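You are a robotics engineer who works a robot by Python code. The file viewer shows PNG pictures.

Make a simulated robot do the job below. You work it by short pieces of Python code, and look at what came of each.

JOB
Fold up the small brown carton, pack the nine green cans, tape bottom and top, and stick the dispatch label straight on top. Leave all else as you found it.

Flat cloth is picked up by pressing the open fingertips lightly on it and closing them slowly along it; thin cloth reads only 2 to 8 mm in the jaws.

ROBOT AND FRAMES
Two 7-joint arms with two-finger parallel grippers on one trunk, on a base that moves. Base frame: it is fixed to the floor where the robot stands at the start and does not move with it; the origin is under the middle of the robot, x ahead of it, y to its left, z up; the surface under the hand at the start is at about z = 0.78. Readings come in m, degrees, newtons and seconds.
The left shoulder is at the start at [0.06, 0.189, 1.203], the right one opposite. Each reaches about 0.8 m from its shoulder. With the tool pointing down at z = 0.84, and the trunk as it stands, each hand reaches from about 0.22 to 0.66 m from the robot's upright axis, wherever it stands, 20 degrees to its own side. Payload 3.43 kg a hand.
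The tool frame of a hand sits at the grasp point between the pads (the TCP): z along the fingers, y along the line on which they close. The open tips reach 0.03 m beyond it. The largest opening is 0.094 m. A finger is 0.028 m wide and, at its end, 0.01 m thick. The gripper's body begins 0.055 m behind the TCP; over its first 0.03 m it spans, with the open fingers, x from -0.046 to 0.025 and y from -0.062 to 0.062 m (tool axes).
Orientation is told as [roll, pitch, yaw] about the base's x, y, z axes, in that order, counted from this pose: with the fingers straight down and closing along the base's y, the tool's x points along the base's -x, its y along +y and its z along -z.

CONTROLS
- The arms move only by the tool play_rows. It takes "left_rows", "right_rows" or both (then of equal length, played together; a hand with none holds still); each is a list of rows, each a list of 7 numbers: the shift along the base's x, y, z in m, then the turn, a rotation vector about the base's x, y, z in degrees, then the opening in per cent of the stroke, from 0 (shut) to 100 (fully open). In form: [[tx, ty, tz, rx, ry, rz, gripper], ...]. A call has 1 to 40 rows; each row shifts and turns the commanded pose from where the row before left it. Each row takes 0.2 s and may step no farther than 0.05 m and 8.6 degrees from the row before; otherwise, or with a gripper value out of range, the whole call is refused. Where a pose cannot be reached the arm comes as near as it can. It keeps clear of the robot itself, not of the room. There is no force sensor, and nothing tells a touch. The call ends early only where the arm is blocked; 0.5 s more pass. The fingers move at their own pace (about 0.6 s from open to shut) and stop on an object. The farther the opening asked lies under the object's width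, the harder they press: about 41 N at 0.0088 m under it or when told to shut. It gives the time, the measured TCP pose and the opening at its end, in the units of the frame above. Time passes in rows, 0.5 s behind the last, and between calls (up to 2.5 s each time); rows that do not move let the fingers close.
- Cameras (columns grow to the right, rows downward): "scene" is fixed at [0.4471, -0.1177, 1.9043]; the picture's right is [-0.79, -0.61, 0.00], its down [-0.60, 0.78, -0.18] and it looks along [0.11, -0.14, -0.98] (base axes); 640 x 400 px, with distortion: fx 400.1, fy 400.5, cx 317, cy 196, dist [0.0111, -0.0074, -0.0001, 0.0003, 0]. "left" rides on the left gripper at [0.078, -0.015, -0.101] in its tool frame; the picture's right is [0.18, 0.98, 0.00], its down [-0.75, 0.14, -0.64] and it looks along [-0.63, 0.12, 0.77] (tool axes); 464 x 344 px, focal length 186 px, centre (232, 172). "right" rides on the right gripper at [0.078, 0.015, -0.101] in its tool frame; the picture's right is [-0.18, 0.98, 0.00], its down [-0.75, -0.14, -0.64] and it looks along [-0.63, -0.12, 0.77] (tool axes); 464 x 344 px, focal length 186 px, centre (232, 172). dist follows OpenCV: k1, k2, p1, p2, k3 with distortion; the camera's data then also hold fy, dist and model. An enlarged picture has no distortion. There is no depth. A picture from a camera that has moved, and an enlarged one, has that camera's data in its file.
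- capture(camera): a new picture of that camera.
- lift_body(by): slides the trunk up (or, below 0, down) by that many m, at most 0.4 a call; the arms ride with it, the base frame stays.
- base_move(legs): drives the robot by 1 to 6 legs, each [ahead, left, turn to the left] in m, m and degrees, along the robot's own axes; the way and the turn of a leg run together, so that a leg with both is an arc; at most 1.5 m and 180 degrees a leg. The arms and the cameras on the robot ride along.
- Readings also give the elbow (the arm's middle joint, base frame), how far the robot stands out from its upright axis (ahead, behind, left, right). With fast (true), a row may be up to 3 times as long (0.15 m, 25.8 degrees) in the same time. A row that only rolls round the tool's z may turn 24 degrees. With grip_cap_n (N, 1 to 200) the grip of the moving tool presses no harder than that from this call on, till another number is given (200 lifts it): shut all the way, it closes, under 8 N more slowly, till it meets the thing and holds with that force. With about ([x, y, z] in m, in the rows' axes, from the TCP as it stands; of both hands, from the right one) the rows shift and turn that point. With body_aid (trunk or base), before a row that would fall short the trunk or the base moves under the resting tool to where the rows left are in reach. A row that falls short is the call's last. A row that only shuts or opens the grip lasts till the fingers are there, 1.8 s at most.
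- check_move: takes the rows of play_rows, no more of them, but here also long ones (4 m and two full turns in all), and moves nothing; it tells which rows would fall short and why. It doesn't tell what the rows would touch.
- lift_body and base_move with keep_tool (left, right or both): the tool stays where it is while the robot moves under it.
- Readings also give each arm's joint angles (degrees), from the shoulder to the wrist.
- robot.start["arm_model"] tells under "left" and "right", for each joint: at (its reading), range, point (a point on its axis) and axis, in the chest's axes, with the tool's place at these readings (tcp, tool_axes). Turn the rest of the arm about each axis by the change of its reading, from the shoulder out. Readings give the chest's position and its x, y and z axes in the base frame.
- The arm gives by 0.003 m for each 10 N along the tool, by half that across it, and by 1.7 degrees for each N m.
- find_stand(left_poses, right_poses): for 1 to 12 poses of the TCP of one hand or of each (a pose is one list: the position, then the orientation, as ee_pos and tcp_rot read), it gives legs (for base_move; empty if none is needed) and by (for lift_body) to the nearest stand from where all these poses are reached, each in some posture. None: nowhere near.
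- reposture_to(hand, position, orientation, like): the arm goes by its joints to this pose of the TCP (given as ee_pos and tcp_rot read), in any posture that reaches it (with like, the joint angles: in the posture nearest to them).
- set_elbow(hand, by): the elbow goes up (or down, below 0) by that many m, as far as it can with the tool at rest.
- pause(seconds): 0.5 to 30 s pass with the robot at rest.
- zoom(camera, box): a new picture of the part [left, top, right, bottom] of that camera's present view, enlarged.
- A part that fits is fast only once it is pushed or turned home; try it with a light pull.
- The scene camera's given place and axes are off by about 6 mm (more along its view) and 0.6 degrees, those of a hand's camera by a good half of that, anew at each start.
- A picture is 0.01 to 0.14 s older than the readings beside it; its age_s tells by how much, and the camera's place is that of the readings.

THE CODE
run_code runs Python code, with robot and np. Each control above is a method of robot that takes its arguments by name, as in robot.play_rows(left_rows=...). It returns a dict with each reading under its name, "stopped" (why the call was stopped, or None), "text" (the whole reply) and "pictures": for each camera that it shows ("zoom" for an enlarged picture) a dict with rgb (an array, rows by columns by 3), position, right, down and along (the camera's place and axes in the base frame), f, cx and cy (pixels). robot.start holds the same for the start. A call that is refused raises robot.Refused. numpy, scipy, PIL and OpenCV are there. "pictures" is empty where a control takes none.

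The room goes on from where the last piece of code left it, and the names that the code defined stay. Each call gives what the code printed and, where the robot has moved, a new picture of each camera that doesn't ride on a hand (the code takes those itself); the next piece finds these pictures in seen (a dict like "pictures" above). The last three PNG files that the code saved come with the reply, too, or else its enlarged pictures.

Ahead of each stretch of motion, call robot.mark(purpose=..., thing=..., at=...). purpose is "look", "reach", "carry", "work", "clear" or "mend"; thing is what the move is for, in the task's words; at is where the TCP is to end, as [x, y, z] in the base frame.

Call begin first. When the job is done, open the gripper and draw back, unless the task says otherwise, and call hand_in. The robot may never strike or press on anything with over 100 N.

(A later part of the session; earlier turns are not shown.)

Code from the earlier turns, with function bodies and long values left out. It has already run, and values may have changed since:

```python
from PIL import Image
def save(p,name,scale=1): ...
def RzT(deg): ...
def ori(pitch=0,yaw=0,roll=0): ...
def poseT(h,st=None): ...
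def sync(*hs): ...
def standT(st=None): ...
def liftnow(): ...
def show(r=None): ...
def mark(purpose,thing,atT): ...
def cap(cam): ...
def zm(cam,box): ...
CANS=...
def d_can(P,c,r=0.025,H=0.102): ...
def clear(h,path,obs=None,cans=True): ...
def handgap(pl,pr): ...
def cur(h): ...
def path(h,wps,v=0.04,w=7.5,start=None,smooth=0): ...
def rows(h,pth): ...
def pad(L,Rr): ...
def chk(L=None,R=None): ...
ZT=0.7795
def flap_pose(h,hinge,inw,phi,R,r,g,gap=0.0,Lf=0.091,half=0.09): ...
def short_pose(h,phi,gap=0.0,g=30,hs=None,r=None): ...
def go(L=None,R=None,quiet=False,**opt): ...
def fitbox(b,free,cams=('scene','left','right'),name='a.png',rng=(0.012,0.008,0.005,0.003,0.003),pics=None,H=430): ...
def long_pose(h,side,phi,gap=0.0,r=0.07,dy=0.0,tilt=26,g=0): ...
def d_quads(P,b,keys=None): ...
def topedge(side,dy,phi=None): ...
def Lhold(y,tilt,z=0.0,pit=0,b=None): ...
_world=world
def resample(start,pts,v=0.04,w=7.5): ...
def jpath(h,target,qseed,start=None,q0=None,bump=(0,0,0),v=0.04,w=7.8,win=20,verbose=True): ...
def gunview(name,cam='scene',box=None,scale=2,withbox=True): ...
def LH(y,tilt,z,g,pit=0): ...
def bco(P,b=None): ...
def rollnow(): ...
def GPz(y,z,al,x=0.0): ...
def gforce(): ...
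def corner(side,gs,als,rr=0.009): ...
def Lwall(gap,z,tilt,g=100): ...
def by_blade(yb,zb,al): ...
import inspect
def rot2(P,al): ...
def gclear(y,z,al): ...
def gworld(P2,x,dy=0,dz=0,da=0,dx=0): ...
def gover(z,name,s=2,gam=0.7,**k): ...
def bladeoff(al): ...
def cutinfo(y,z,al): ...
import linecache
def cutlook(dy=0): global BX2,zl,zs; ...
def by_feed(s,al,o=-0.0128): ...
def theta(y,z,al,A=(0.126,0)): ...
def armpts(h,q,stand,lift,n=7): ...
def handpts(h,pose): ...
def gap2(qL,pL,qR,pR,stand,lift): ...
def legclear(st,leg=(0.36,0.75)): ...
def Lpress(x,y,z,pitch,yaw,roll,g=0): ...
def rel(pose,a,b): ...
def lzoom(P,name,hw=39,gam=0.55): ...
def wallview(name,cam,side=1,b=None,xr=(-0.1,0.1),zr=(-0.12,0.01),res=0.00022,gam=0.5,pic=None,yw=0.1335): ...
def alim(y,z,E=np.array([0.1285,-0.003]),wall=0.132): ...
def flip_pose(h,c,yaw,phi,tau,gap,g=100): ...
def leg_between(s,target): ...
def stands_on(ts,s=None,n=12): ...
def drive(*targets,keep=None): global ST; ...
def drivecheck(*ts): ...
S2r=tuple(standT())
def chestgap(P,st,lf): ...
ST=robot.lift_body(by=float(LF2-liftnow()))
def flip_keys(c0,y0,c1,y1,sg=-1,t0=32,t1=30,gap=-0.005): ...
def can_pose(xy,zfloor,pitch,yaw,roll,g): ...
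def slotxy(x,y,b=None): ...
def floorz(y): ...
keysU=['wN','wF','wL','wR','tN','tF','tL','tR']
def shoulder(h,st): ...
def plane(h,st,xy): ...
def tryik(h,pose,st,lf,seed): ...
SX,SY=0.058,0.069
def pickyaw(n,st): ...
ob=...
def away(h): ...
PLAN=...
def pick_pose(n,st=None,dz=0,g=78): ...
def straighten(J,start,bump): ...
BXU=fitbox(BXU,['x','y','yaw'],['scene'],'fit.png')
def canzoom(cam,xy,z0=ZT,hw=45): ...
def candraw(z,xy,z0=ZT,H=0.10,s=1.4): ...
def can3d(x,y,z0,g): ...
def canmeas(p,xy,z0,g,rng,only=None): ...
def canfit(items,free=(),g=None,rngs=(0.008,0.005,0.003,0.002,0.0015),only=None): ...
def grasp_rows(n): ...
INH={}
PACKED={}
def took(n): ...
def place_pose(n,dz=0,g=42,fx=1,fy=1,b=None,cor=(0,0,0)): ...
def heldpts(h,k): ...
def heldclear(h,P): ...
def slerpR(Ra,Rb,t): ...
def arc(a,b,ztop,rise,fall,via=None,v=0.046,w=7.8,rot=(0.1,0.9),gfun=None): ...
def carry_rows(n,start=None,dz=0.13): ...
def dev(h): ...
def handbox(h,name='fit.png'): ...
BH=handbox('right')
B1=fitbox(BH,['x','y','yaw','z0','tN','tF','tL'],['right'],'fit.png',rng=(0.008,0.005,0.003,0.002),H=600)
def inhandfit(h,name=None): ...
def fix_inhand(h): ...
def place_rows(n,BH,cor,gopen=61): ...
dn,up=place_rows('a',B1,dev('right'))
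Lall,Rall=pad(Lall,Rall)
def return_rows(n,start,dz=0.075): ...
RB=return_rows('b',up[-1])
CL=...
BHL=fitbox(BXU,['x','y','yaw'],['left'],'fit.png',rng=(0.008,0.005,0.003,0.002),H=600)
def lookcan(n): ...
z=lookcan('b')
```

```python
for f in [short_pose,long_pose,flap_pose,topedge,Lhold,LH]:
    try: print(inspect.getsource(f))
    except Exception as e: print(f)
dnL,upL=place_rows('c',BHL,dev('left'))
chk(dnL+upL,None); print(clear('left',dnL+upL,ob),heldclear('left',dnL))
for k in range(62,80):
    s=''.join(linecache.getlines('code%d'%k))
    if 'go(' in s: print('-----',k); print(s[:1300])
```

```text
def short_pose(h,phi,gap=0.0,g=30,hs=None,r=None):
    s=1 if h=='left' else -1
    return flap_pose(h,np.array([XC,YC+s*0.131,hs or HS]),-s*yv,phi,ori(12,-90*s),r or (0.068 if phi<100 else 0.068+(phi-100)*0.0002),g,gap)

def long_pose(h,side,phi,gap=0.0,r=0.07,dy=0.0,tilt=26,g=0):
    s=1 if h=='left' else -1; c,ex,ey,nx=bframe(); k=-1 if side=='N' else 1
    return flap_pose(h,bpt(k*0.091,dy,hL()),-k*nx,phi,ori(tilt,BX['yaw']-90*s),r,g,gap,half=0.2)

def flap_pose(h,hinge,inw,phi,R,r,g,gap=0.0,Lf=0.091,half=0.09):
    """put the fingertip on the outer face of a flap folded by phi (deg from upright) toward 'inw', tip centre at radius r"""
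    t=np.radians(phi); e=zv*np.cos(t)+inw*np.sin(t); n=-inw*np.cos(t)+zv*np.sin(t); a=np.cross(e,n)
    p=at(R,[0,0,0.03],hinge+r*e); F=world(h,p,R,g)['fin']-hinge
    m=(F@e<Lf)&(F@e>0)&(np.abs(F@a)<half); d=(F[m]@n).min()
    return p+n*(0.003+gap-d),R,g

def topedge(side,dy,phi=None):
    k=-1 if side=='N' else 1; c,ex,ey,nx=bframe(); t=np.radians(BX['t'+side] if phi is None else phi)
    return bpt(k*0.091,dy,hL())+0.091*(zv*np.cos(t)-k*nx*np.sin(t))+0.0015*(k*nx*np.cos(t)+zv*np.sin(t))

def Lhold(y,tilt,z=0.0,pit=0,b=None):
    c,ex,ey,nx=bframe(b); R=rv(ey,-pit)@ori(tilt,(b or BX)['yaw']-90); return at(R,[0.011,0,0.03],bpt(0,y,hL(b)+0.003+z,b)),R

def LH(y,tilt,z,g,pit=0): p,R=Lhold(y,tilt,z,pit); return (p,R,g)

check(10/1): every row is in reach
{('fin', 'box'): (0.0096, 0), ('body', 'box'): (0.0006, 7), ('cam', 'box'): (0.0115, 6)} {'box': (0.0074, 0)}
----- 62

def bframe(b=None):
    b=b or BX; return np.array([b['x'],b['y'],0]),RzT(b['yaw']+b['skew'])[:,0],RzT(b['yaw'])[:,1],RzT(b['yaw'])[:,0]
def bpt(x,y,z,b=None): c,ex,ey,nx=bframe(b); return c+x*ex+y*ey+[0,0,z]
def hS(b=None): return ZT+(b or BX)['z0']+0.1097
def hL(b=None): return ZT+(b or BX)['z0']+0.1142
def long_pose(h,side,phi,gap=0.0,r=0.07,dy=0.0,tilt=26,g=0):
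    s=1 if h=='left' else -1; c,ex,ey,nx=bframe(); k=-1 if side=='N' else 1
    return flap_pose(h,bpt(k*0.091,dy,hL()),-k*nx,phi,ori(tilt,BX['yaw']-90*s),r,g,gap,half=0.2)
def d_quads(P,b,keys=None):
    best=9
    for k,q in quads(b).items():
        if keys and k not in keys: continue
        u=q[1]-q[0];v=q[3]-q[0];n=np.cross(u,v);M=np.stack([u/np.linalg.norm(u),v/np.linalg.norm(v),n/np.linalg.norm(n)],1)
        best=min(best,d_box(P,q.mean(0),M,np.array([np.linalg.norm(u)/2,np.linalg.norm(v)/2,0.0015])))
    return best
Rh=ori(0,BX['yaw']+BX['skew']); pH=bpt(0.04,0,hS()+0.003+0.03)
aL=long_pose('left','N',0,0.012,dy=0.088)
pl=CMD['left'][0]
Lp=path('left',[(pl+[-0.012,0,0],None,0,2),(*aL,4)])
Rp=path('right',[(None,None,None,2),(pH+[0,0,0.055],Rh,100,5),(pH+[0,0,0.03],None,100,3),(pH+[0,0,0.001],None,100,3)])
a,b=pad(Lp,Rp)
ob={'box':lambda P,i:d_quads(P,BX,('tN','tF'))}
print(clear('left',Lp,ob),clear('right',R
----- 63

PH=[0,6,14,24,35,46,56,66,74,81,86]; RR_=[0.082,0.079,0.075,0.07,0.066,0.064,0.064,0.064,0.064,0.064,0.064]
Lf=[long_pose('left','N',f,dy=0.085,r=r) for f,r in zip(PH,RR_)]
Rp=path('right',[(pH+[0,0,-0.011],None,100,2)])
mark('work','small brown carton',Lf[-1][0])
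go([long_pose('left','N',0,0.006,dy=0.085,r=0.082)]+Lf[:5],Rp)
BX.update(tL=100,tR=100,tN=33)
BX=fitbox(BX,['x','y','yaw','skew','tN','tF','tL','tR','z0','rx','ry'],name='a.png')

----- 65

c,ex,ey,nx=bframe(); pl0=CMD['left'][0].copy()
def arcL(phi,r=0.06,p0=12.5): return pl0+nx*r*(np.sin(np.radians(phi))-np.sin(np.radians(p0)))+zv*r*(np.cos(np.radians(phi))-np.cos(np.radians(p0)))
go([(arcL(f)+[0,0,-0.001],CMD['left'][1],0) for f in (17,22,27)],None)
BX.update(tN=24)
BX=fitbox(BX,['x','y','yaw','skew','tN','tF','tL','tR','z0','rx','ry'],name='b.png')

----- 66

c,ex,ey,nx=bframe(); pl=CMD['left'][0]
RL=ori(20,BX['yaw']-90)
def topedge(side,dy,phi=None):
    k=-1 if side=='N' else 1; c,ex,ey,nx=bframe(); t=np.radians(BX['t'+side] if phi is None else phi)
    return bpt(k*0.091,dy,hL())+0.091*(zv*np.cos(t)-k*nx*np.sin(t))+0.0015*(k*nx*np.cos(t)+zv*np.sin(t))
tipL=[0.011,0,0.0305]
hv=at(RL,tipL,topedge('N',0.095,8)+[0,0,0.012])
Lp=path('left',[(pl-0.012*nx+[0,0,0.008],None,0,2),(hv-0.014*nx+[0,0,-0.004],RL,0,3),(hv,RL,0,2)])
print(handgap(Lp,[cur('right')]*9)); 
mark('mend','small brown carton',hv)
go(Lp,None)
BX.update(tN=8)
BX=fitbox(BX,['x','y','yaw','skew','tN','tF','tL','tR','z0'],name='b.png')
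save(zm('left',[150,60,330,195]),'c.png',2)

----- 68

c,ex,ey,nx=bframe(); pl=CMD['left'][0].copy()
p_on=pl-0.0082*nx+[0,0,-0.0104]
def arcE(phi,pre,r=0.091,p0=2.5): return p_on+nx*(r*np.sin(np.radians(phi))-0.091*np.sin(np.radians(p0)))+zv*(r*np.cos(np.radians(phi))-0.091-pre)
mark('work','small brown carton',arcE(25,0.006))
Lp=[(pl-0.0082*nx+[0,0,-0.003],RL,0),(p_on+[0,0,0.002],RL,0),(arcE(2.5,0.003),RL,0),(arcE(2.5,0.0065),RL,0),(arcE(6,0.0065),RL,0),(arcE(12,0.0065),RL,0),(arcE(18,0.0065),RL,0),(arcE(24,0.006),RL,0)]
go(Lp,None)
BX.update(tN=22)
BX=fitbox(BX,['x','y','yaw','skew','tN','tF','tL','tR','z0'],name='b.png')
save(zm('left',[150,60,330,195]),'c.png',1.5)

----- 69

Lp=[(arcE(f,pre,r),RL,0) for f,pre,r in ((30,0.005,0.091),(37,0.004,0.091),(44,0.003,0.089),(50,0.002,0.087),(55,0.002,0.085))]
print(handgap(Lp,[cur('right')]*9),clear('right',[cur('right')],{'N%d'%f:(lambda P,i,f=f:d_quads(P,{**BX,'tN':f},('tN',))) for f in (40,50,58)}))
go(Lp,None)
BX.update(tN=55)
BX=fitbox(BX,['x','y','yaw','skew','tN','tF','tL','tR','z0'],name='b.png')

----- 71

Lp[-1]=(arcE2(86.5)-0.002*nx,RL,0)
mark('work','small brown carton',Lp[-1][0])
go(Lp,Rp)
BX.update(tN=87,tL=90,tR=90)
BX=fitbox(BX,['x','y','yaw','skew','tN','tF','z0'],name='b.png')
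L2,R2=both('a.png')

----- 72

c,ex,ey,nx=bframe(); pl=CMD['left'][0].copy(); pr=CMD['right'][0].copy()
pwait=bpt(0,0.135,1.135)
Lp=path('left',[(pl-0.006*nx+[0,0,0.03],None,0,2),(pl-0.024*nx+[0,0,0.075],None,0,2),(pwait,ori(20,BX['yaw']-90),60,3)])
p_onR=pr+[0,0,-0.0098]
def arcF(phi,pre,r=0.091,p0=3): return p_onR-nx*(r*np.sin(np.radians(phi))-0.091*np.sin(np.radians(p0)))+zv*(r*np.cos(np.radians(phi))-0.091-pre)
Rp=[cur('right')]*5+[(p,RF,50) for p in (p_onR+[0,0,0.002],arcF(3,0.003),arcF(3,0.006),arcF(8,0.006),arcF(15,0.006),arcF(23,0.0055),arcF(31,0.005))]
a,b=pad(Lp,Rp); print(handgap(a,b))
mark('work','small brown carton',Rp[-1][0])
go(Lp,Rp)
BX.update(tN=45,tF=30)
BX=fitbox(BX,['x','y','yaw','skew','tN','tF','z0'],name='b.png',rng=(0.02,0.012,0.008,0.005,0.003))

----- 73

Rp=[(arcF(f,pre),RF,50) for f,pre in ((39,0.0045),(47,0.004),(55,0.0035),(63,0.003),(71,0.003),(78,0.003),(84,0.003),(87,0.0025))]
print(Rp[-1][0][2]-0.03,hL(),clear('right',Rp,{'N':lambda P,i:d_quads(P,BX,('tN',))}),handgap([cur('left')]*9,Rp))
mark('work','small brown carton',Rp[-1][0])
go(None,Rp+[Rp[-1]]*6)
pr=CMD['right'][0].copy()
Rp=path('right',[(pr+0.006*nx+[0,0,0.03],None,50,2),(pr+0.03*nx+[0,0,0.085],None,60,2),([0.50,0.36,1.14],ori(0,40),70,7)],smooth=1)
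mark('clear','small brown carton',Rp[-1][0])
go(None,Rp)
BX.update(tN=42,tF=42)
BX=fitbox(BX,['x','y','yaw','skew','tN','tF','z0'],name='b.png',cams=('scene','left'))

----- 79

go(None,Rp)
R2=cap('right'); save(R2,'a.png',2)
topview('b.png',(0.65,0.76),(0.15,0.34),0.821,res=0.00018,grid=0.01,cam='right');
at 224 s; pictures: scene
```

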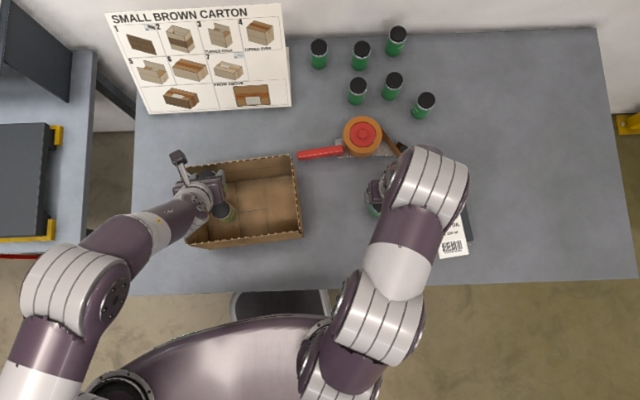

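```python
SY=0.067
for n in PLAN: PLAN[n]=PLAN[n][:2]+(float(np.sign(PLAN[n][2]))*SY,)+PLAN[n][3:]
dnL,upL=place_rows('c',BHL,dev('left'))
GR=grasp_rows('b')
mark('carry','green can',dnL[-1][0])
go(dnL,[cur('right')]+GR)
took('b')
PK=(np.array([0.40,0.80,1.13]),ori(10,-60),50)
XL=path('left',[(upL[-1][0]+[-0.015,0,0.04],None,None,1),(upL[-1][0]+[-0.04,0.02,0.095],None,None,2),PK],start=upL[-1],v=0.045,smooth=1)
CR=carry_rows('b')
La,Ra=pad(upL+XL,[cur('right')]+CR)
print(heldclear('right',CR),clear('right',CR,ob),clear('left',XL,ob),handgap(La,Ra)); chk(La,Ra)
```

```text
t 225.9 stopped None stand [ 0.1271  0.4206 11.6   ] lift 0.080
L [0.5854 0.5277 0.8801] dev mm [1.6 0.4 1.5] deg [0.1 0.1 0.1] w 0.0488 q [ -28   44   66   56 -141   17  -18]
R [0.5364 0.1025 0.8717] dev mm [ 1.   0.2 -2.8] deg [ 0.2 -0.2  0.3] w 0.0492 q [ 36  53  36  87   4   4 -28]
b in hand [0.0013 0.     0.0922] w 0.0492
{'box': (0.0083, 11)} {('fin', 'box'): (0.0198, 12)} {('fin', 'box'): (0.0221, 0)} (0.1008, 11)
check(23/1): every row is in reach
at 226 s; pictures: scene
```

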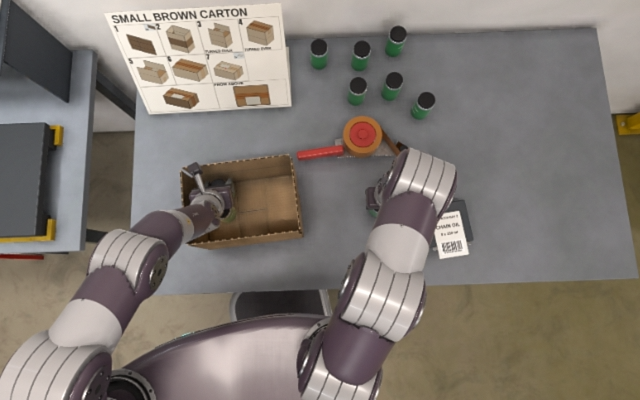

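```python
def carry_rows(n,start=None,dz=0.13):
    h=PLAN[n][0]; a=start or cur(h); b=place_pose(n,dz,fx=0.78,fy=0.85); return arc(a,b,place_pose(n,0.235)[0][2],0.10,0.085,rot=(0.12,0.75))
CR=carry_rows('b'); PACKED['c']=slotxy(SX,SY)
mark('clear','green can',upL[-1][0])
go(upL[:1],None,quiet=True)
mark('carry','green can',place_pose('b')[0])
go(upL[1:]+XL,CR)
BH=fitbox(BXU,['x','y','yaw'],['right'],'fit.png',rng=(0.008,0.005,0.003,0.002),H=600); fix_inhand('right')
```

```text
t 233.5 stopped None stand [ 0.1271  0.4206 11.6   ] lift 0.081
L [0.3994 0.7993 1.1282] dev mm [-0.6 -0.7 -1.8] deg [ 0.3 -0.2  0.2] w 0.0476 q [  31   26   -4  131   20   30 -120]
R [0.5015 0.3967 1.0086] dev mm [-2.2  2.5  0.4] deg [ 0.2 -0.2 -0.1] w 0.0492 q [-17  26  35 107   1  11  22]
{'x': 0.5368, 'y': 0.4513, 'yaw': 5.6} n [202] med mm 0.6
in-hand shift [-0.0037 -0.0001] 0.2
at 234 s; pictures: scene, fit.png
```

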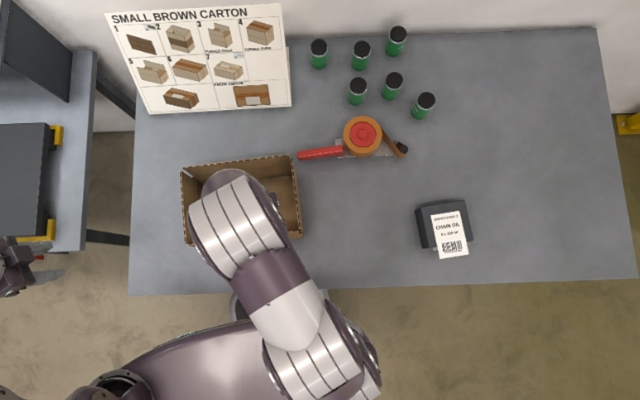

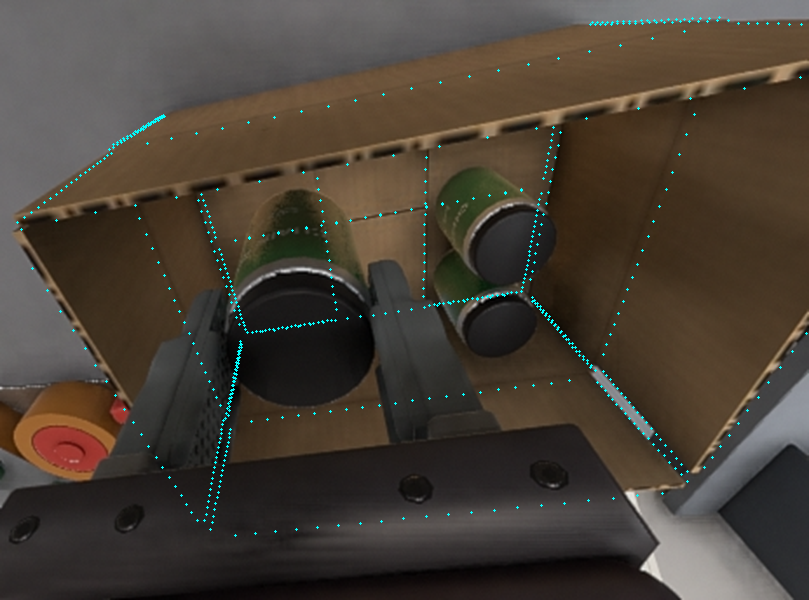

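```python
S3s=(0.25,0.17,25)
dn,up=place_rows('b',BH,dev('right'))
hv=rel(pick_pose('h',st=S3s,dz=0.085),S3s,S2r)
RB=arc(up[-1],hv,up[-1][0][2]+0.075,0.045,0.02,rot=(0.15,0.95))
PK2=(np.array([S2r[0],S2r[1],0])+RzT(S2r[2])@[0.24,0.46,1.13],ori(10,-55),50)
Lp=path('left',[PK2],v=0.03)
print(clear('right',dn+up+RB,ob),heldclear('right',dn)); chk([cur('left')]*10+Lp,dn+up+RB)
mark('carry','green can',dn[-1][0])
go(None,dn)
mark('clear','green can',RB[-1][0])
go([cur('left')]*4+Lp,up+RB); PACKED['b']=slotxy(-0.056,-SY)
drivecheck(S3s)
print([min(d_can(handpts('right',rel((*poseT('right'),78),S2r,s)),c) for c in CANS.values()).round(3) for s in stands_on([S3s],n=5)])
```

```text
{('fin', 'box'): (0.0113, 8), ('body', 'box'): (-0.0015, 3), ('cam', 'box'): (0.0024, 5)} {'box': (0.0066, 0)}
check(20/1): every row is in reach
t 235.0 stopped None stand [ 0.1271  0.4206 11.6   ] lift 0.081
L [0.3987 0.8    1.1298] dev mm [-1.3 -0.  -0.2] deg [ 0.2 -0.2  0.2] w 0.0476 q [  31   27   -4  131   20   30 -120]
R [0.4952 0.3795 0.8796] dev mm [0.4 2.6 1.8] deg [-0.1  0.1  0.1] w 0.0492 q [-15  44  49  86   2   0  18]
t 239.0 stopped None stand [ 0.1271  0.4206 11.6   ] lift 0.081
L [0.272  0.9176 1.1301] dev mm [ 2.3 -1.9  0.1] deg [ 0.2 -0.1 -0.1] w 0.0476 q [  62   28    0  121   13   37 -139]
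R [0.7165 0.1529 0.9569] dev mm [-0.1  0.6 -2.6] deg [-0.2  0.1  0.3] w 0.0731 q [22 70  1 72  0 37 10]
legs [0.044, 0.308, 0.436] box L 0.211 R 0.132 maxX 0.33 0.93 low 1.098 0.927
[np.float64(0.093), np.float64(0.069), np.float64(0.057), np.float64(0.056), np.float64(0.057)]
at 239 s; pictures: scene
```

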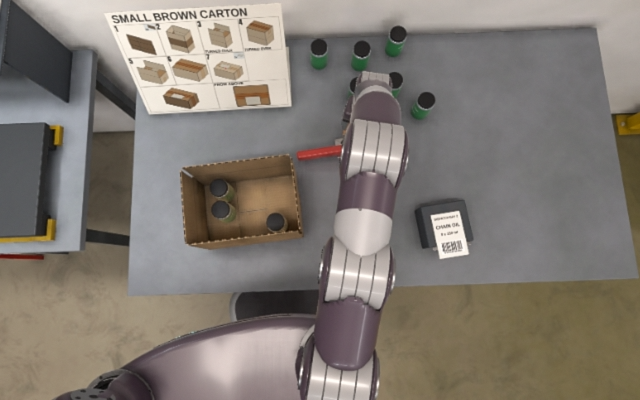

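```python
B3=fitbox(BXU,['x','y','yaw'],['scene'],None,rng=(0.005,0.003,0.002))
def packedfit(names):
    zs=[canzoom('scene',PACKED[n],hw=53) for n in names]
    xy,g,r=canfit([(z,PACKED[n],ZT+0.0065) for z,n in zip(zs,names)],rngs=(0.006,0.004,0.002),only=(2,))
    for n,c in zip(names,xy): PACKED[n]=c; print(n,bco(np.r_[c,0],BXU)[:2].round(4),end=' ')
    print(r)
packedfit('abc')
mark('reach','green can',pick_pose('h',st=S3s)[0])
drive(S3s); S3r=tuple(standT())
z=lookcan('h'); save(cap('right'),'a.png',2)
```

```text
{'x': 0.5396, 'y': 0.4548, 'yaw': 6.0} n [330] med mm 0.7
a [-0.0001  0.0691] b [-0.0514 -0.0692] c [0.0578 0.069 ] 0.08
t 241.1 stopped None stand [ 0.2466  0.1642 25.    ] lift 0.081
L [0.2723 0.6876 1.1301] dev mm [0. 0. 0.] deg [0. 0. 0.] w 0.0476 q [  62   28    0  121   13   37 -139]
R [0.8828 0.0459 0.9579] dev mm [0. 0. 0.] deg [0. 0. 0.] w 0.0731 q [22 70  1 72  0 37 10]
h shift [-0.0055  0.001 ] 0.16
at 241 s; pictures: scene, a.png
```

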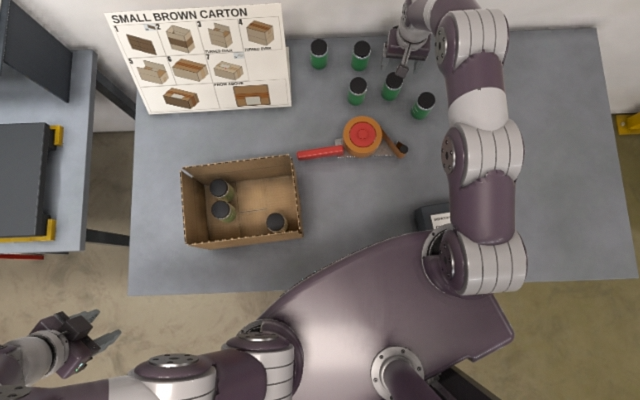

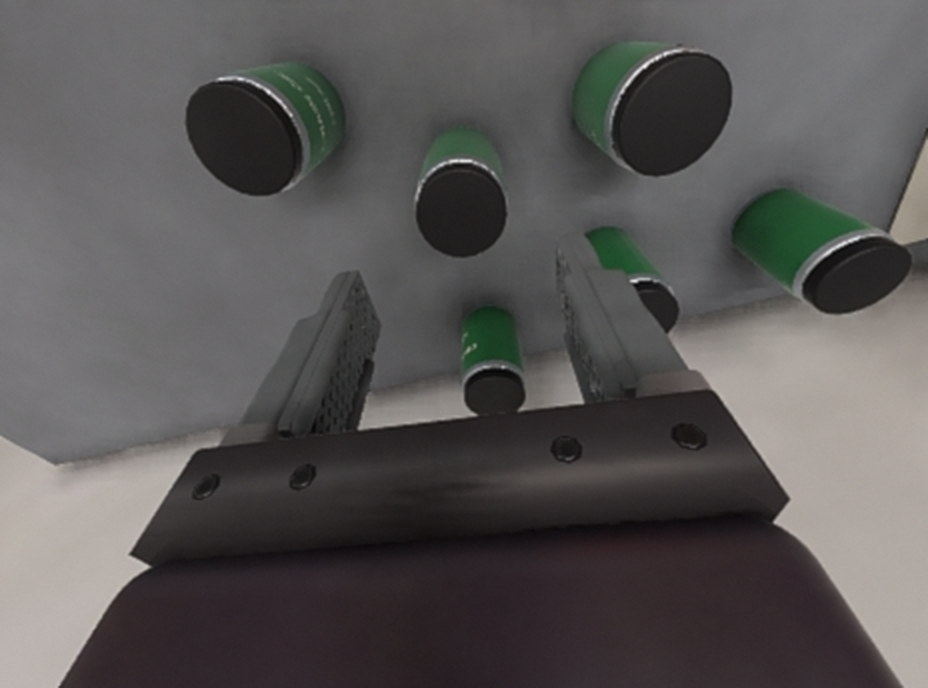

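```python
for n in 'defgi': CANS[n]=tuple(np.array(CANS[n])+[-0.005,0.001])
BXU.update(x=0.5396,y=0.4550,yaw=6.1); BX=dict(BXU)
PLAN['i']=('right',0.005,-0.068)+PLAN['i'][3:]; PLAN['f']=('right',0.061,-0.068)+PLAN['f'][3:]
def pick_and_carry(n,run=True):
    global BH
    G=grasp_rows(n); others={m:c for m,c in CANS.items() if m!=n}
    print('pick clear',round(min([d_can(handpts('right',k),c) for k in G[:3] for c in others.values()]+[1]),3),clear('right',G[:3],ob,cans=False))
    mark('reach','green can',G[-1][0]); go(None,G,quiet=True); took(n)
    assert 0.046<ST['right_gripper_width']<0.052
    C=carry_rows(n); hc=heldclear('right',C); cc=clear('right',C,ob); print(len(C),hc,cc)
    assert min([v[0] for v in list(hc.values())+list(cc.values())]+[1])>0.006
    t=robot.check_move(right_rows=rows('right',C))['text']; print(t); assert 'every row is in reach' in t
    mark('carry','green can',place_pose(n)[0]); go(None,C)
    BH=fitbox(BXU,['x','y','yaw'],['right'],'fit.png',rng=(0.008,0.005,0.003,0.002),H=600)
pick_and_carry('h') # fit.png
```

```text
pick clear 0.023 {}
h in hand [0.0015 0.     0.0947] w 0.0487
20 {'box': (0.0206, 18)} {}
every row is in reach
t 247.5 stopped None stand [ 0.2465  0.1643 25.    ] lift 0.082
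L [0.2746 0.6875 1.1291] dev mm [ 2.2 -0.1 -1. ] deg [0. 0. 0.] w 0.0476 q [  62   28    0  122   13   37 -139]
R [0.4946 0.5038 1.0103] dev mm [ 3.  -3.4 -0.4] deg [-0.   0.4  0.1] w 0.0487 q [-52  59   7  74   1  40  70]
{'x': 0.5374, 'y': 0.4521, 'yaw': 5.4} n [219] med mm 0.9
at 247 s; pictures: scene, fit.png
```

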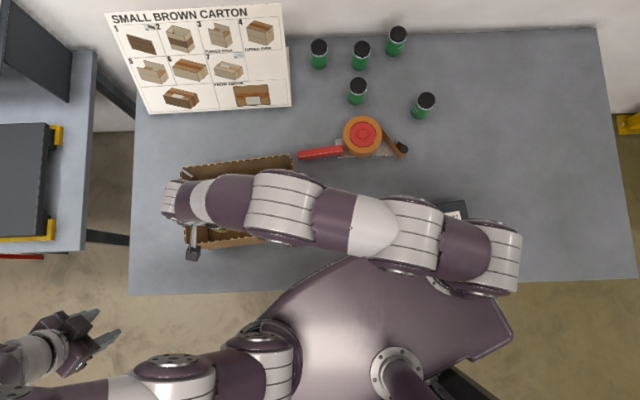

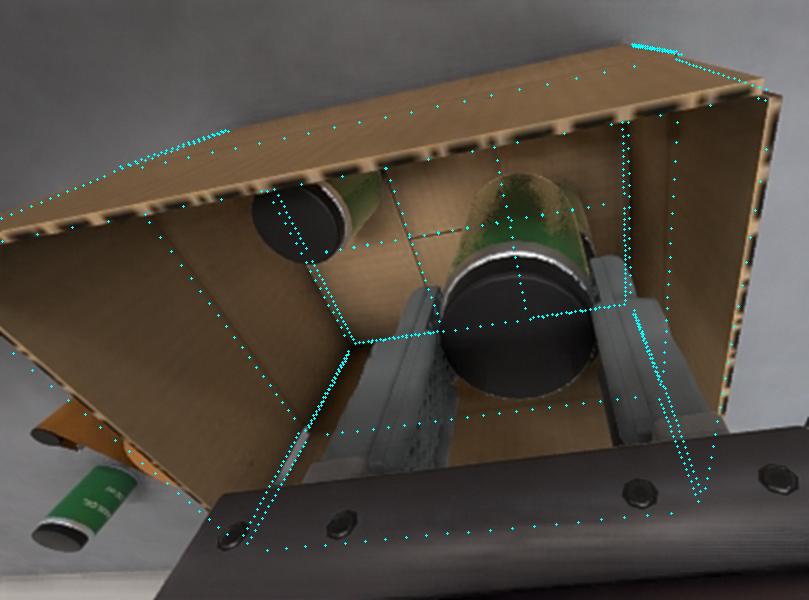

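```python
PLAN['h']=('right',-0.058)+PLAN['h'][2:]; PLAN['g']=('right',-0.057)+PLAN['g'][2:]
def place_and_next(n,nxt,cor=None):
    cor=0.5*dev('right') if cor is None else cor
    dn,up=place_rows(n,BH,cor); obh={'box':lambda P,i:d_quads(P,BH,keysU)}
    sh=[(k[0]+cor,k[1],k[2]) for k in dn+up]
    nb={m:round(min(d_can(_world('right',*k)['fin']-[0,0,0.0065],c,0.0245,0.09) for k in [(k[0],k[1],max(k[2],52)) for k in sh]),4) for m,c in PACKED.items()}
    print('inside',clear('right',sh,obh,cans=False),{m:float(d) for m,d in nb.items() if d<0.015})
    RB=return_rows(nxt,up[-1]) if nxt else []
    if RB: cc=clear('right',RB,ob); print(len(RB),cc); assert min([v[0] for v in cc.values()]+[1])>0.006
    A=rows('right',dn+up+RB); t=robot.check_move(right_rows=A[:40])['text']; print(t); assert 'every row is in reach' in t
    mark('carry','green can',dn[-1][0]); go(None,dn,quiet=True); d=dev('right')-cor; print('at the bottom, off by mm',(1000*d).round(1))
    assert d[2]<0.006
    PACKED[n]=slotxy(PLAN[n][1],PLAN[n][2])+d[:2]
    mark('clear','green can',up[-1][0]); go(None,up if not RB else up[:1],quiet=True)
    if RB:
        mark('reach','green can',pick_pose(nxt)[0]); go(None,up[1:]+RB); lookcan(nxt)
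        packedfit(''.join(PACKED)); save(zm('scene',[170,145,320,255]),'a.png',1.5)
place_and_next('h','g') # a.png
```

```text
inside {('fin', 'box'): (0.0162, 8), ('body', 'box'): (0.0028, 7), ('cam', 'box'): (0.0071, 6)} {}
15 {('fin', 'box'): (0.0156, 0)}
every row is in reach
at the bottom, off by mm [ 0.1 -0.9  0.5]
t 253.8 stopped None stand [ 0.2465  0.1643 25.    ] lift 0.082
L [0.2736 0.6866 1.1314] dev mm [ 1.2 -1.   1.3] deg [0. 0. 0.] w 0.0476 q [  62   26    4  120   13   37 -139]
R [0.8682 0.1457 0.9498] dev mm [ 0.2 -2.8  0.3] deg [ 0.1  0.3 -0.2] w 0.0729 q [10 69  5 69  0 37 10]
g shift [-0.0012 -0.0011] 0.17
a [-0.0003  0.0696] c [0.0574 0.0697] b [-0.0513 -0.0689] h [-0.0599  0.0671] 0.15
at 254 s; pictures: scene, a.png
```

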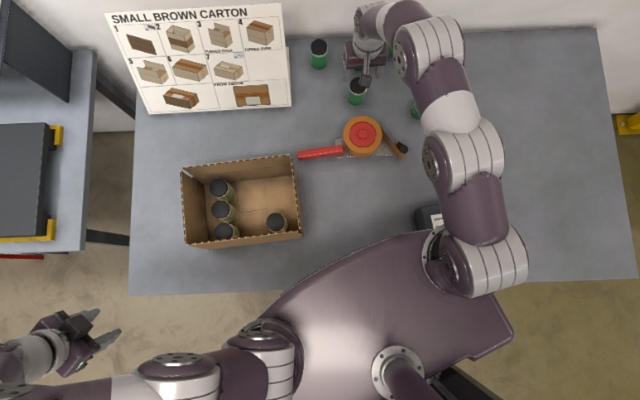

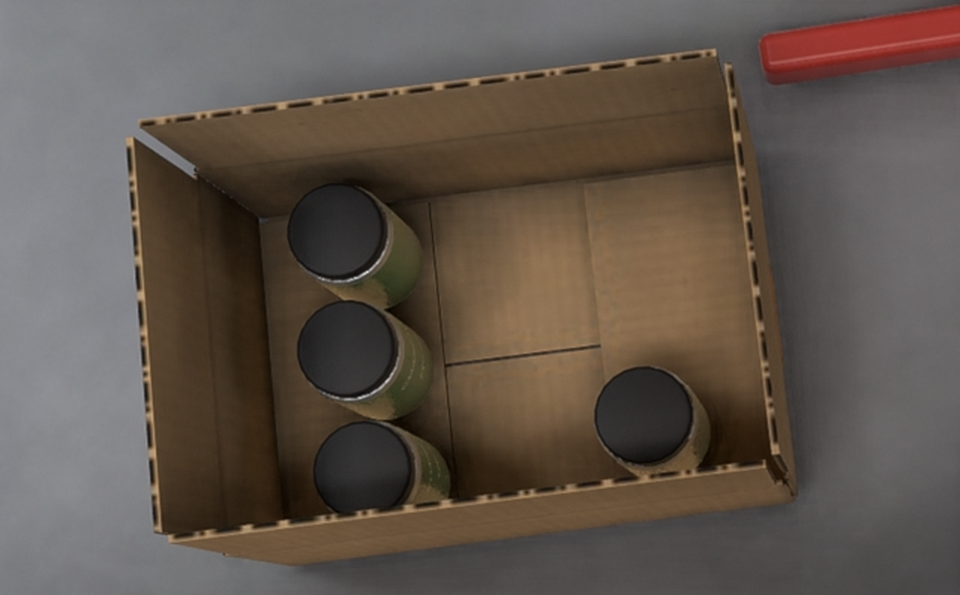

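```python
PLAN['g']=('right',-0.057,-0.001)+PLAN['g'][3:]
pick_and_carry('g') # fit.png
```

```text
pick clear 0.07 {}
g in hand [0.     0.     0.0938] w 0.0493
17 {'box': (0.0197, 15)} {}
every row is in reach
t 259.5 stopped None stand [ 0.2465  0.1643 25.    ] lift 0.082
L [0.2744 0.6872 1.1296] dev mm [ 2.  -0.4 -0.5] deg [0. 0. 0.] w 0.0476 q [  62   24    7  118   13   38 -139]
R [0.4988 0.4499 1.0047] dev mm [ 3.3  0.5 -1.8] deg [-0.2  0.3 -0.4] w 0.0493 q [-50  53   7  91   1  29  69]
{'x': 0.5371, 'y': 0.451, 'yaw': 5.4} n [224] med mm 0.7
at 259 s; pictures: scene, fit.png
```

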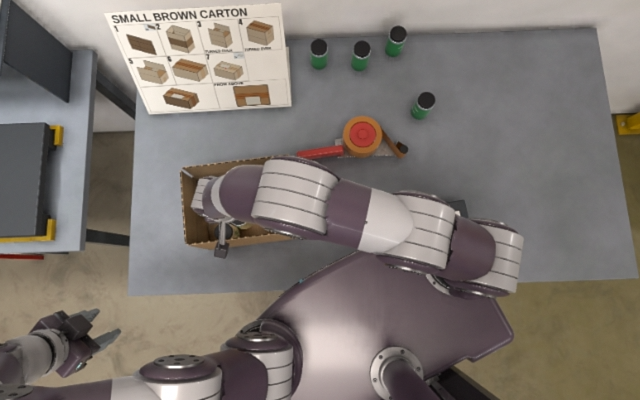

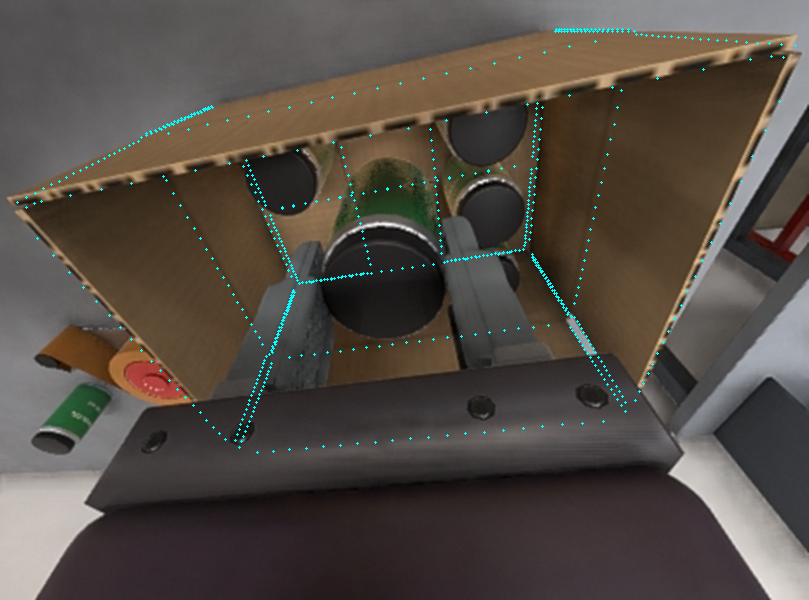

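```python
place_and_next('g','i') # a.png
```

```text
inside {('fin', 'box'): (0.0165, 0), ('body', 'box'): (0.002, 6), ('cam', 'box'): (0.0055, 5)} {'b': 0.0005, 'h': 0.002}
22 {('fin', 'box'): (0.0135, 0)}
every row is in reach
at the bottom, off by mm [ 0.3 -0.7 -0.7]
t 267.5 stopped None stand [ 0.2465  0.1643 25.    ] lift 0.082
L [0.2736 0.6855 1.1314] dev mm [ 1.3 -2.1  1.3] deg [0. 0. 0.] w 0.0476 q [  62   24    7  117   13   38 -139]
R [ 0.8184 -0.0367  0.9484] dev mm [ 2.8 -0.3 -0.6] deg [-0.1 -0.1 -0. ] w 0.0734 q [ 29  51  22  92 -77   7 -76]
i shift [0.0003 0.001 ] 0.15
a [-0.0003  0.0696] c [0.0574 0.0695] b [-0.0512 -0.0697] h [-0.0599  0.067 ] g [-0.0594 -0.0029] 0.07
at 268 s; pictures: scene, a.png
```

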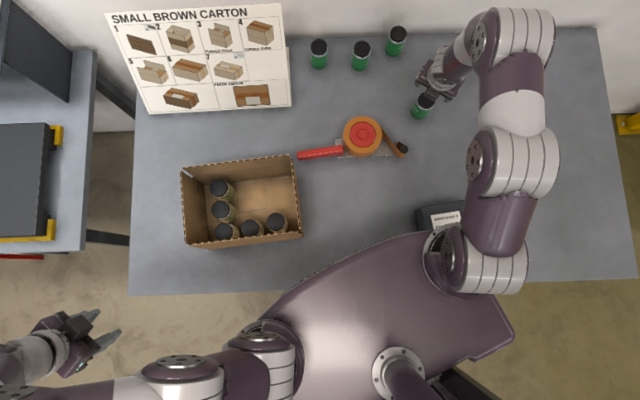

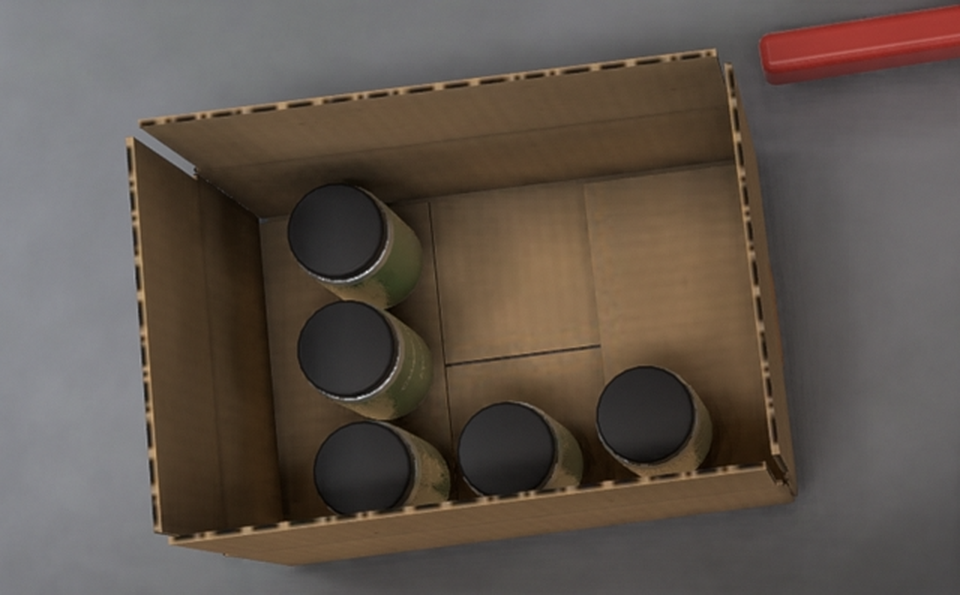

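```python
PLAN['i']=('right',0.006,-0.067)+PLAN['i'][3:]
place_rows.__defaults__=(59,)
pick_and_carry('i') # fit.png
```

```text
pick clear 0.141 {}
i in hand [-0.0226  0.      0.0899] w 0.0491
18 {} {}
every row is in reach
t 273.5 stopped None stand [ 0.2465  0.1643 25.    ] lift 0.083
L [0.2739 0.6874 1.1298] dev mm [ 1.5 -0.2 -0.3] deg [0. 0. 0.] w 0.0476 q [  62   24    7  118   13   38 -139]
R [0.5535 0.3982 1.0089] dev mm [ 4.6 -0.6  0.2] deg [ 0.  -0.2 -0. ] w 0.0489 q [-48  50   4 108 -50  18 -66]
{'x': 0.5395, 'y': 0.4509, 'yaw': 6.0} n [218] med mm 0.6
at 273 s; pictures: scene, fit.png
```

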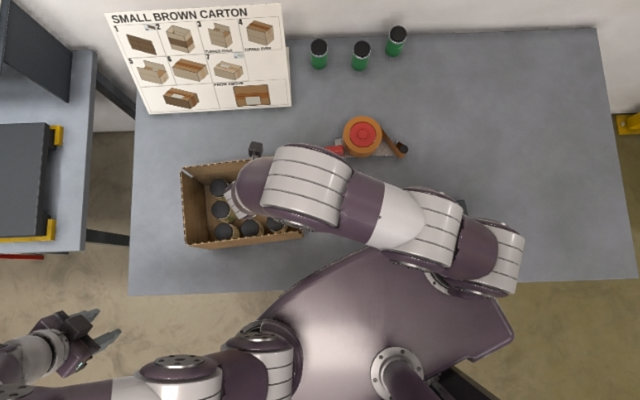

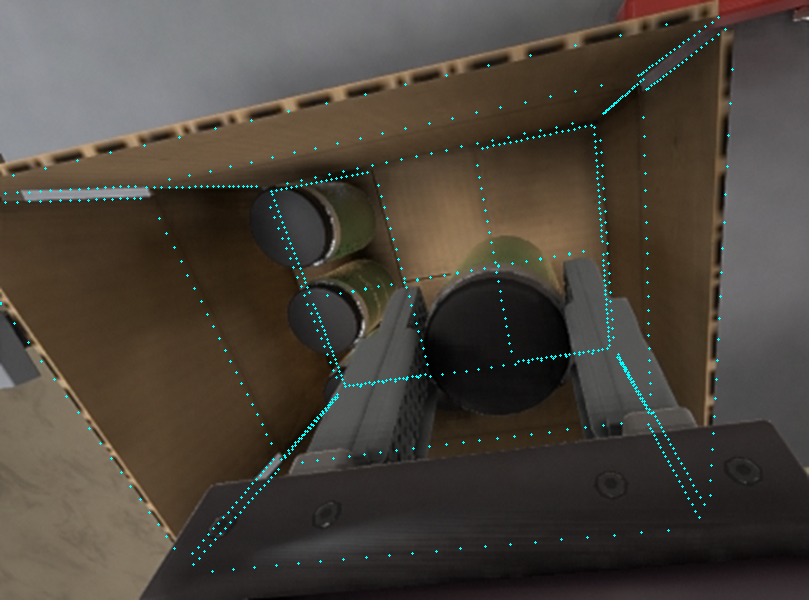

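```python
for n in 'efd':
    for dz in (0,0.075):
        q,e,m=tryik('right',pick_pose(n,dz=dz),S3r,liftnow(),[20,70,30,40,-20,30,-140]); print(n,dz,q.round(),round(e,4),round(m))
dn,up=place_rows('i',BH,0.5*dev('right')); print(clear('right',dn+up,{'box':lambda P,i:d_quads(P,BH,keysU)},cans=False))
```

```text
e 0 [  12.  117.  -16.   13.   -7.   52. -155.] 0.0038 3
e 0.075 [  12.   84.    2.   41.   -9.   40. -152.] 0.0 15
f 0 [  20.  104.   -5.   28.  -26.   27. -135.] 0.0 21
f 0.075 [  20.   81.    9.   42.  -31.   23. -130.] 0.0 32
d 0 [  -0.  118.  -16.   15.  -20.   36. -143.] 0.0023 10
d 0.075 [  -0.   83.    6.   41.  -29.   25. -133.] 0.0 30
{('body', 'box'): (0.0049, 3), ('fin', 'box'): (0.0192, 8), ('cam', 'box'): (0.0049, 5)}
at 273 s; pictures: none, as the robot has not moved
```

```python
return_rows.__defaults__=(0.125,)
place_and_next('i','e') # a.png
return_rows.__defaults__=(0.075,)
ST=robot.lift_body(by=-0.048); sync(); show(); z=lookcan('e')
for n in 'efd': q,e,m=tryik('right',pick_pose(n),S3r,liftnow(),[20,70,30,40,-20,30,-140]); print(n,q.round(),round(e,4),round(m))
```

```text
inside {('body', 'box'): (0.0044, 8), ('fin', 'box'): (0.0187, 8), ('cam', 'box'): (0.0049, 5)} {}
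13 {('fin', 'box'): (0.019, 3)}
every row is in reach
at the bottom, off by mm [ 0.3 -0.2 -0.1]
t 279.7 stopped None stand [ 0.2465  0.1643 25.    ] lift 0.083
L [0.2747 0.6863 1.1308] dev mm [ 2.3 -1.3  0.7] deg [0. 0. 0.] w 0.0476 q [  62   24    8  117   13   38 -139]
R [0.9771 0.1345 1.0001] dev mm [3.2 1.  1.1] deg [-0.1  0.  -0.1] w 0.0728 q [  12   82  -14   60   -9   38 -152]
e shift [-0.0001 -0.0004] 0.21
a [-0.0003  0.0696] c [0.0574 0.0694] b [-0.0512 -0.0696] h [-0.0599  0.067 ] g [-0.0595 -0.0029] i [ 0.0074 -0.0693] 0.09
t 280.9 stopped None stand [ 0.2465  0.1643 25.    ] lift 0.038
L [0.2733 0.6858 1.0829] dev mm [0. 0. 0.] deg [0. 0. 0.] w 0.0476 q [  62   25    7  118   13   37 -139]
R [0.9766 0.1314 0.9503] dev mm [0. 0. 0.] deg [0. 0. 0.] w 0.0728 q [  12   83  -16   60   -9   38 -152]
e shift [ 0.0002 -0.0005] 0.16
e [  12.   91.   -1.   36.   -9.   40. -152.] 0.0 15
f [  20.   88.    4.   39.  -31.   23. -130.] 0.0 30
d [  -0.   92.    1.   37.  -28.   25. -133.] 0.0 27
at 281 s; pictures: scene, a.png
```

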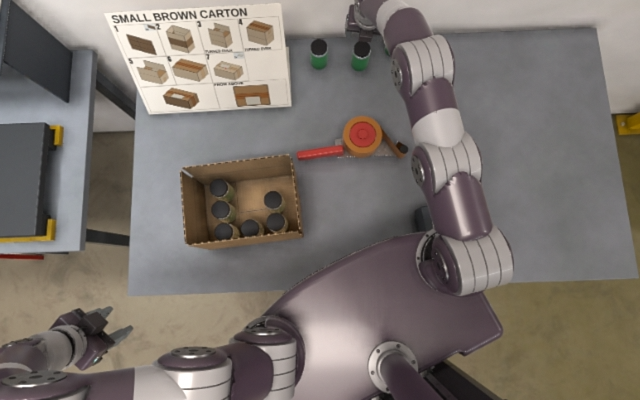

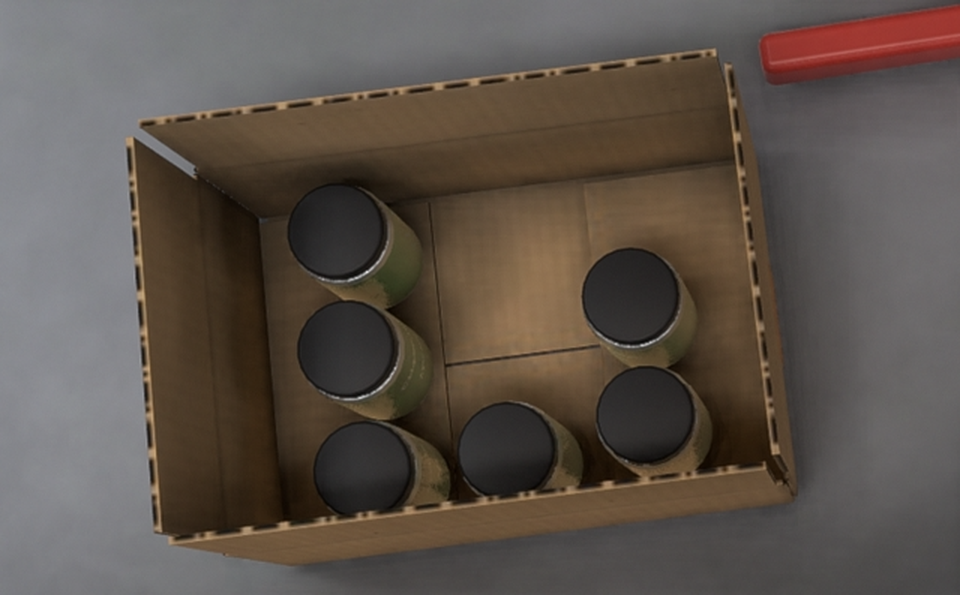

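```python
PLAN['e']=('right',-0.001,0.002)+PLAN['e'][3:]
pick_and_carry('e') # fit.png
```

```text
pick clear 0.04 {}
e in hand [-0.0194  0.      0.0936] w 0.0491
18 {} {}
every row is in reach
t 286.9 stopped None stand [ 0.2465  0.1643 25.    ] lift 0.036
L [0.2732 0.6874 1.082 ] dev mm [-0.1  1.6 -0.9] deg [0. 0. 0.] w 0.0476 q [  62   24    8  118   13   37 -139]
R [0.533  0.458  1.0086] dev mm [-0.2  1.9  0.5] deg [-0.1 -0.   0.2] w 0.0491 q [-52  50   0  97 -28  31 -84]
{'x': 0.5384, 'y': 0.4516, 'yaw': 5.9} n [279] med mm 0.9
at 287 s; pictures: scene, fit.png
```

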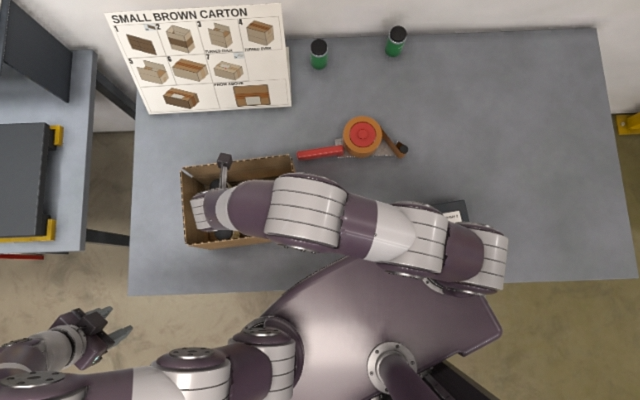

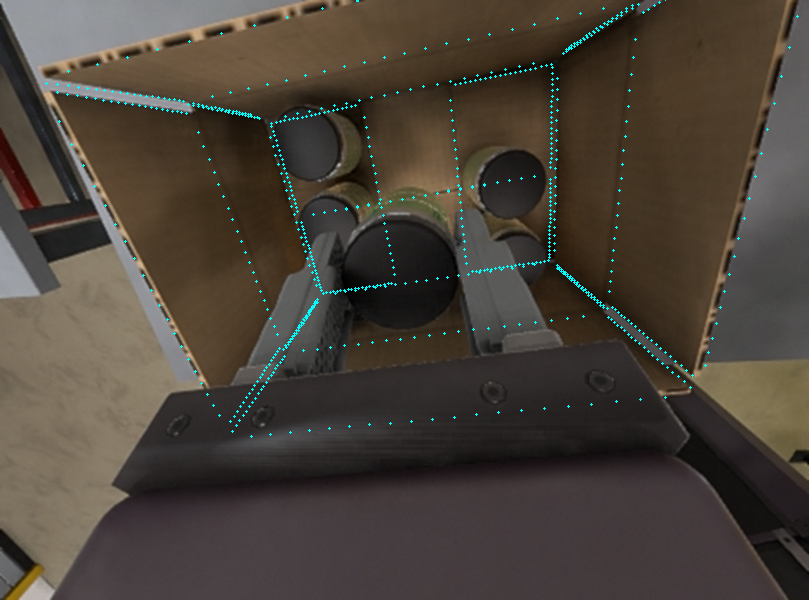

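```python
place_and_next('e','f') # a.png
```

```text
inside {('body', 'box'): (0.005, 6), ('cam', 'box'): (0.0094, 6)} {'a': 0.0042, 'b': 0.0131, 'i': 0.0042}
17 {('fin', 'box'): (0.0208, 4)}
every row is in reach
at the bottom, off by mm [-0.1  1.8 -0.4]
t 293.6 stopped None stand [ 0.2465  0.1643 25.    ] lift 0.037
L [0.2733 0.6854 1.0829] dev mm [-0.  -0.4  0. ] deg [0. 0. 0.] w 0.0476 q [  62   25    7  118   13   37 -139]
R [1.0153 0.0292 0.9497] dev mm [ 0.9 -0.9  2.2] deg [ 0.  -0.  -0.1] w 0.0729 q [  20   77   -4   61  -33   22 -128]
f shift [-0.0019  0.0016] 0.21
a [0.0002 0.0718] c [0.0574 0.0694] b [-0.0511 -0.0699] h [-0.0599  0.067 ] g [-0.0594 -0.0029] i [ 0.0073 -0.0692] e [-0.0038  0.0012] 0.11
at 294 s; pictures: scene, a.png
```

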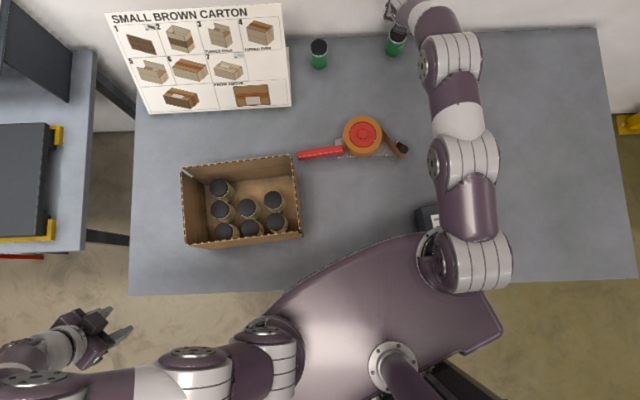

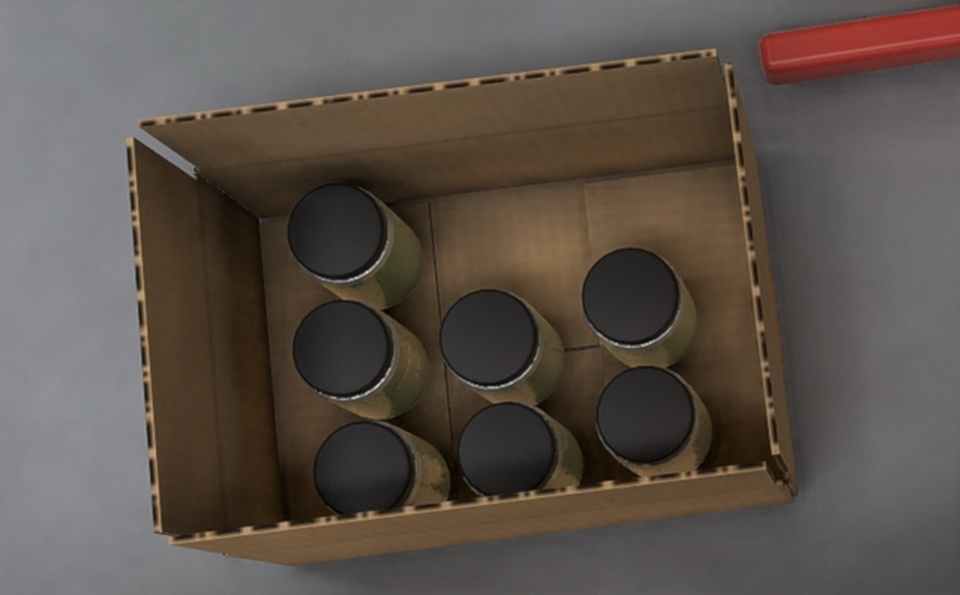

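```python
PLAN['f']=('right',0.0615,-0.067)+PLAN['f'][3:]
pick_and_carry('f') # fit.png
```

```text
pick clear 0.131 {}
f in hand [-0.0411  0.      0.085 ] w 0.0491
19 {'box': (0.0151, 17)} {('fin', 'box'): (0.0194, 18)}
every row is in reach
t 300.1 stopped None stand [ 0.2465  0.1643 25.    ] lift 0.040
L [0.2731 0.6874 1.0813] dev mm [-0.2  1.6 -1.6] deg [0. 0. 0.] w 0.0476 q [  62   23   11  116   13   37 -139]
R [0.5844 0.4079 1.0115] dev mm [-2.1  5.1  1.3] deg [ 0.1  0.1 -0.1] w 0.0491 q [-50  38  20  99 -69  30 -47]
{'x': 0.5391, 'y': 0.4506, 'yaw': 6.0} n [158] med mm 0.7
at 300 s; pictures: scene, fit.png
```

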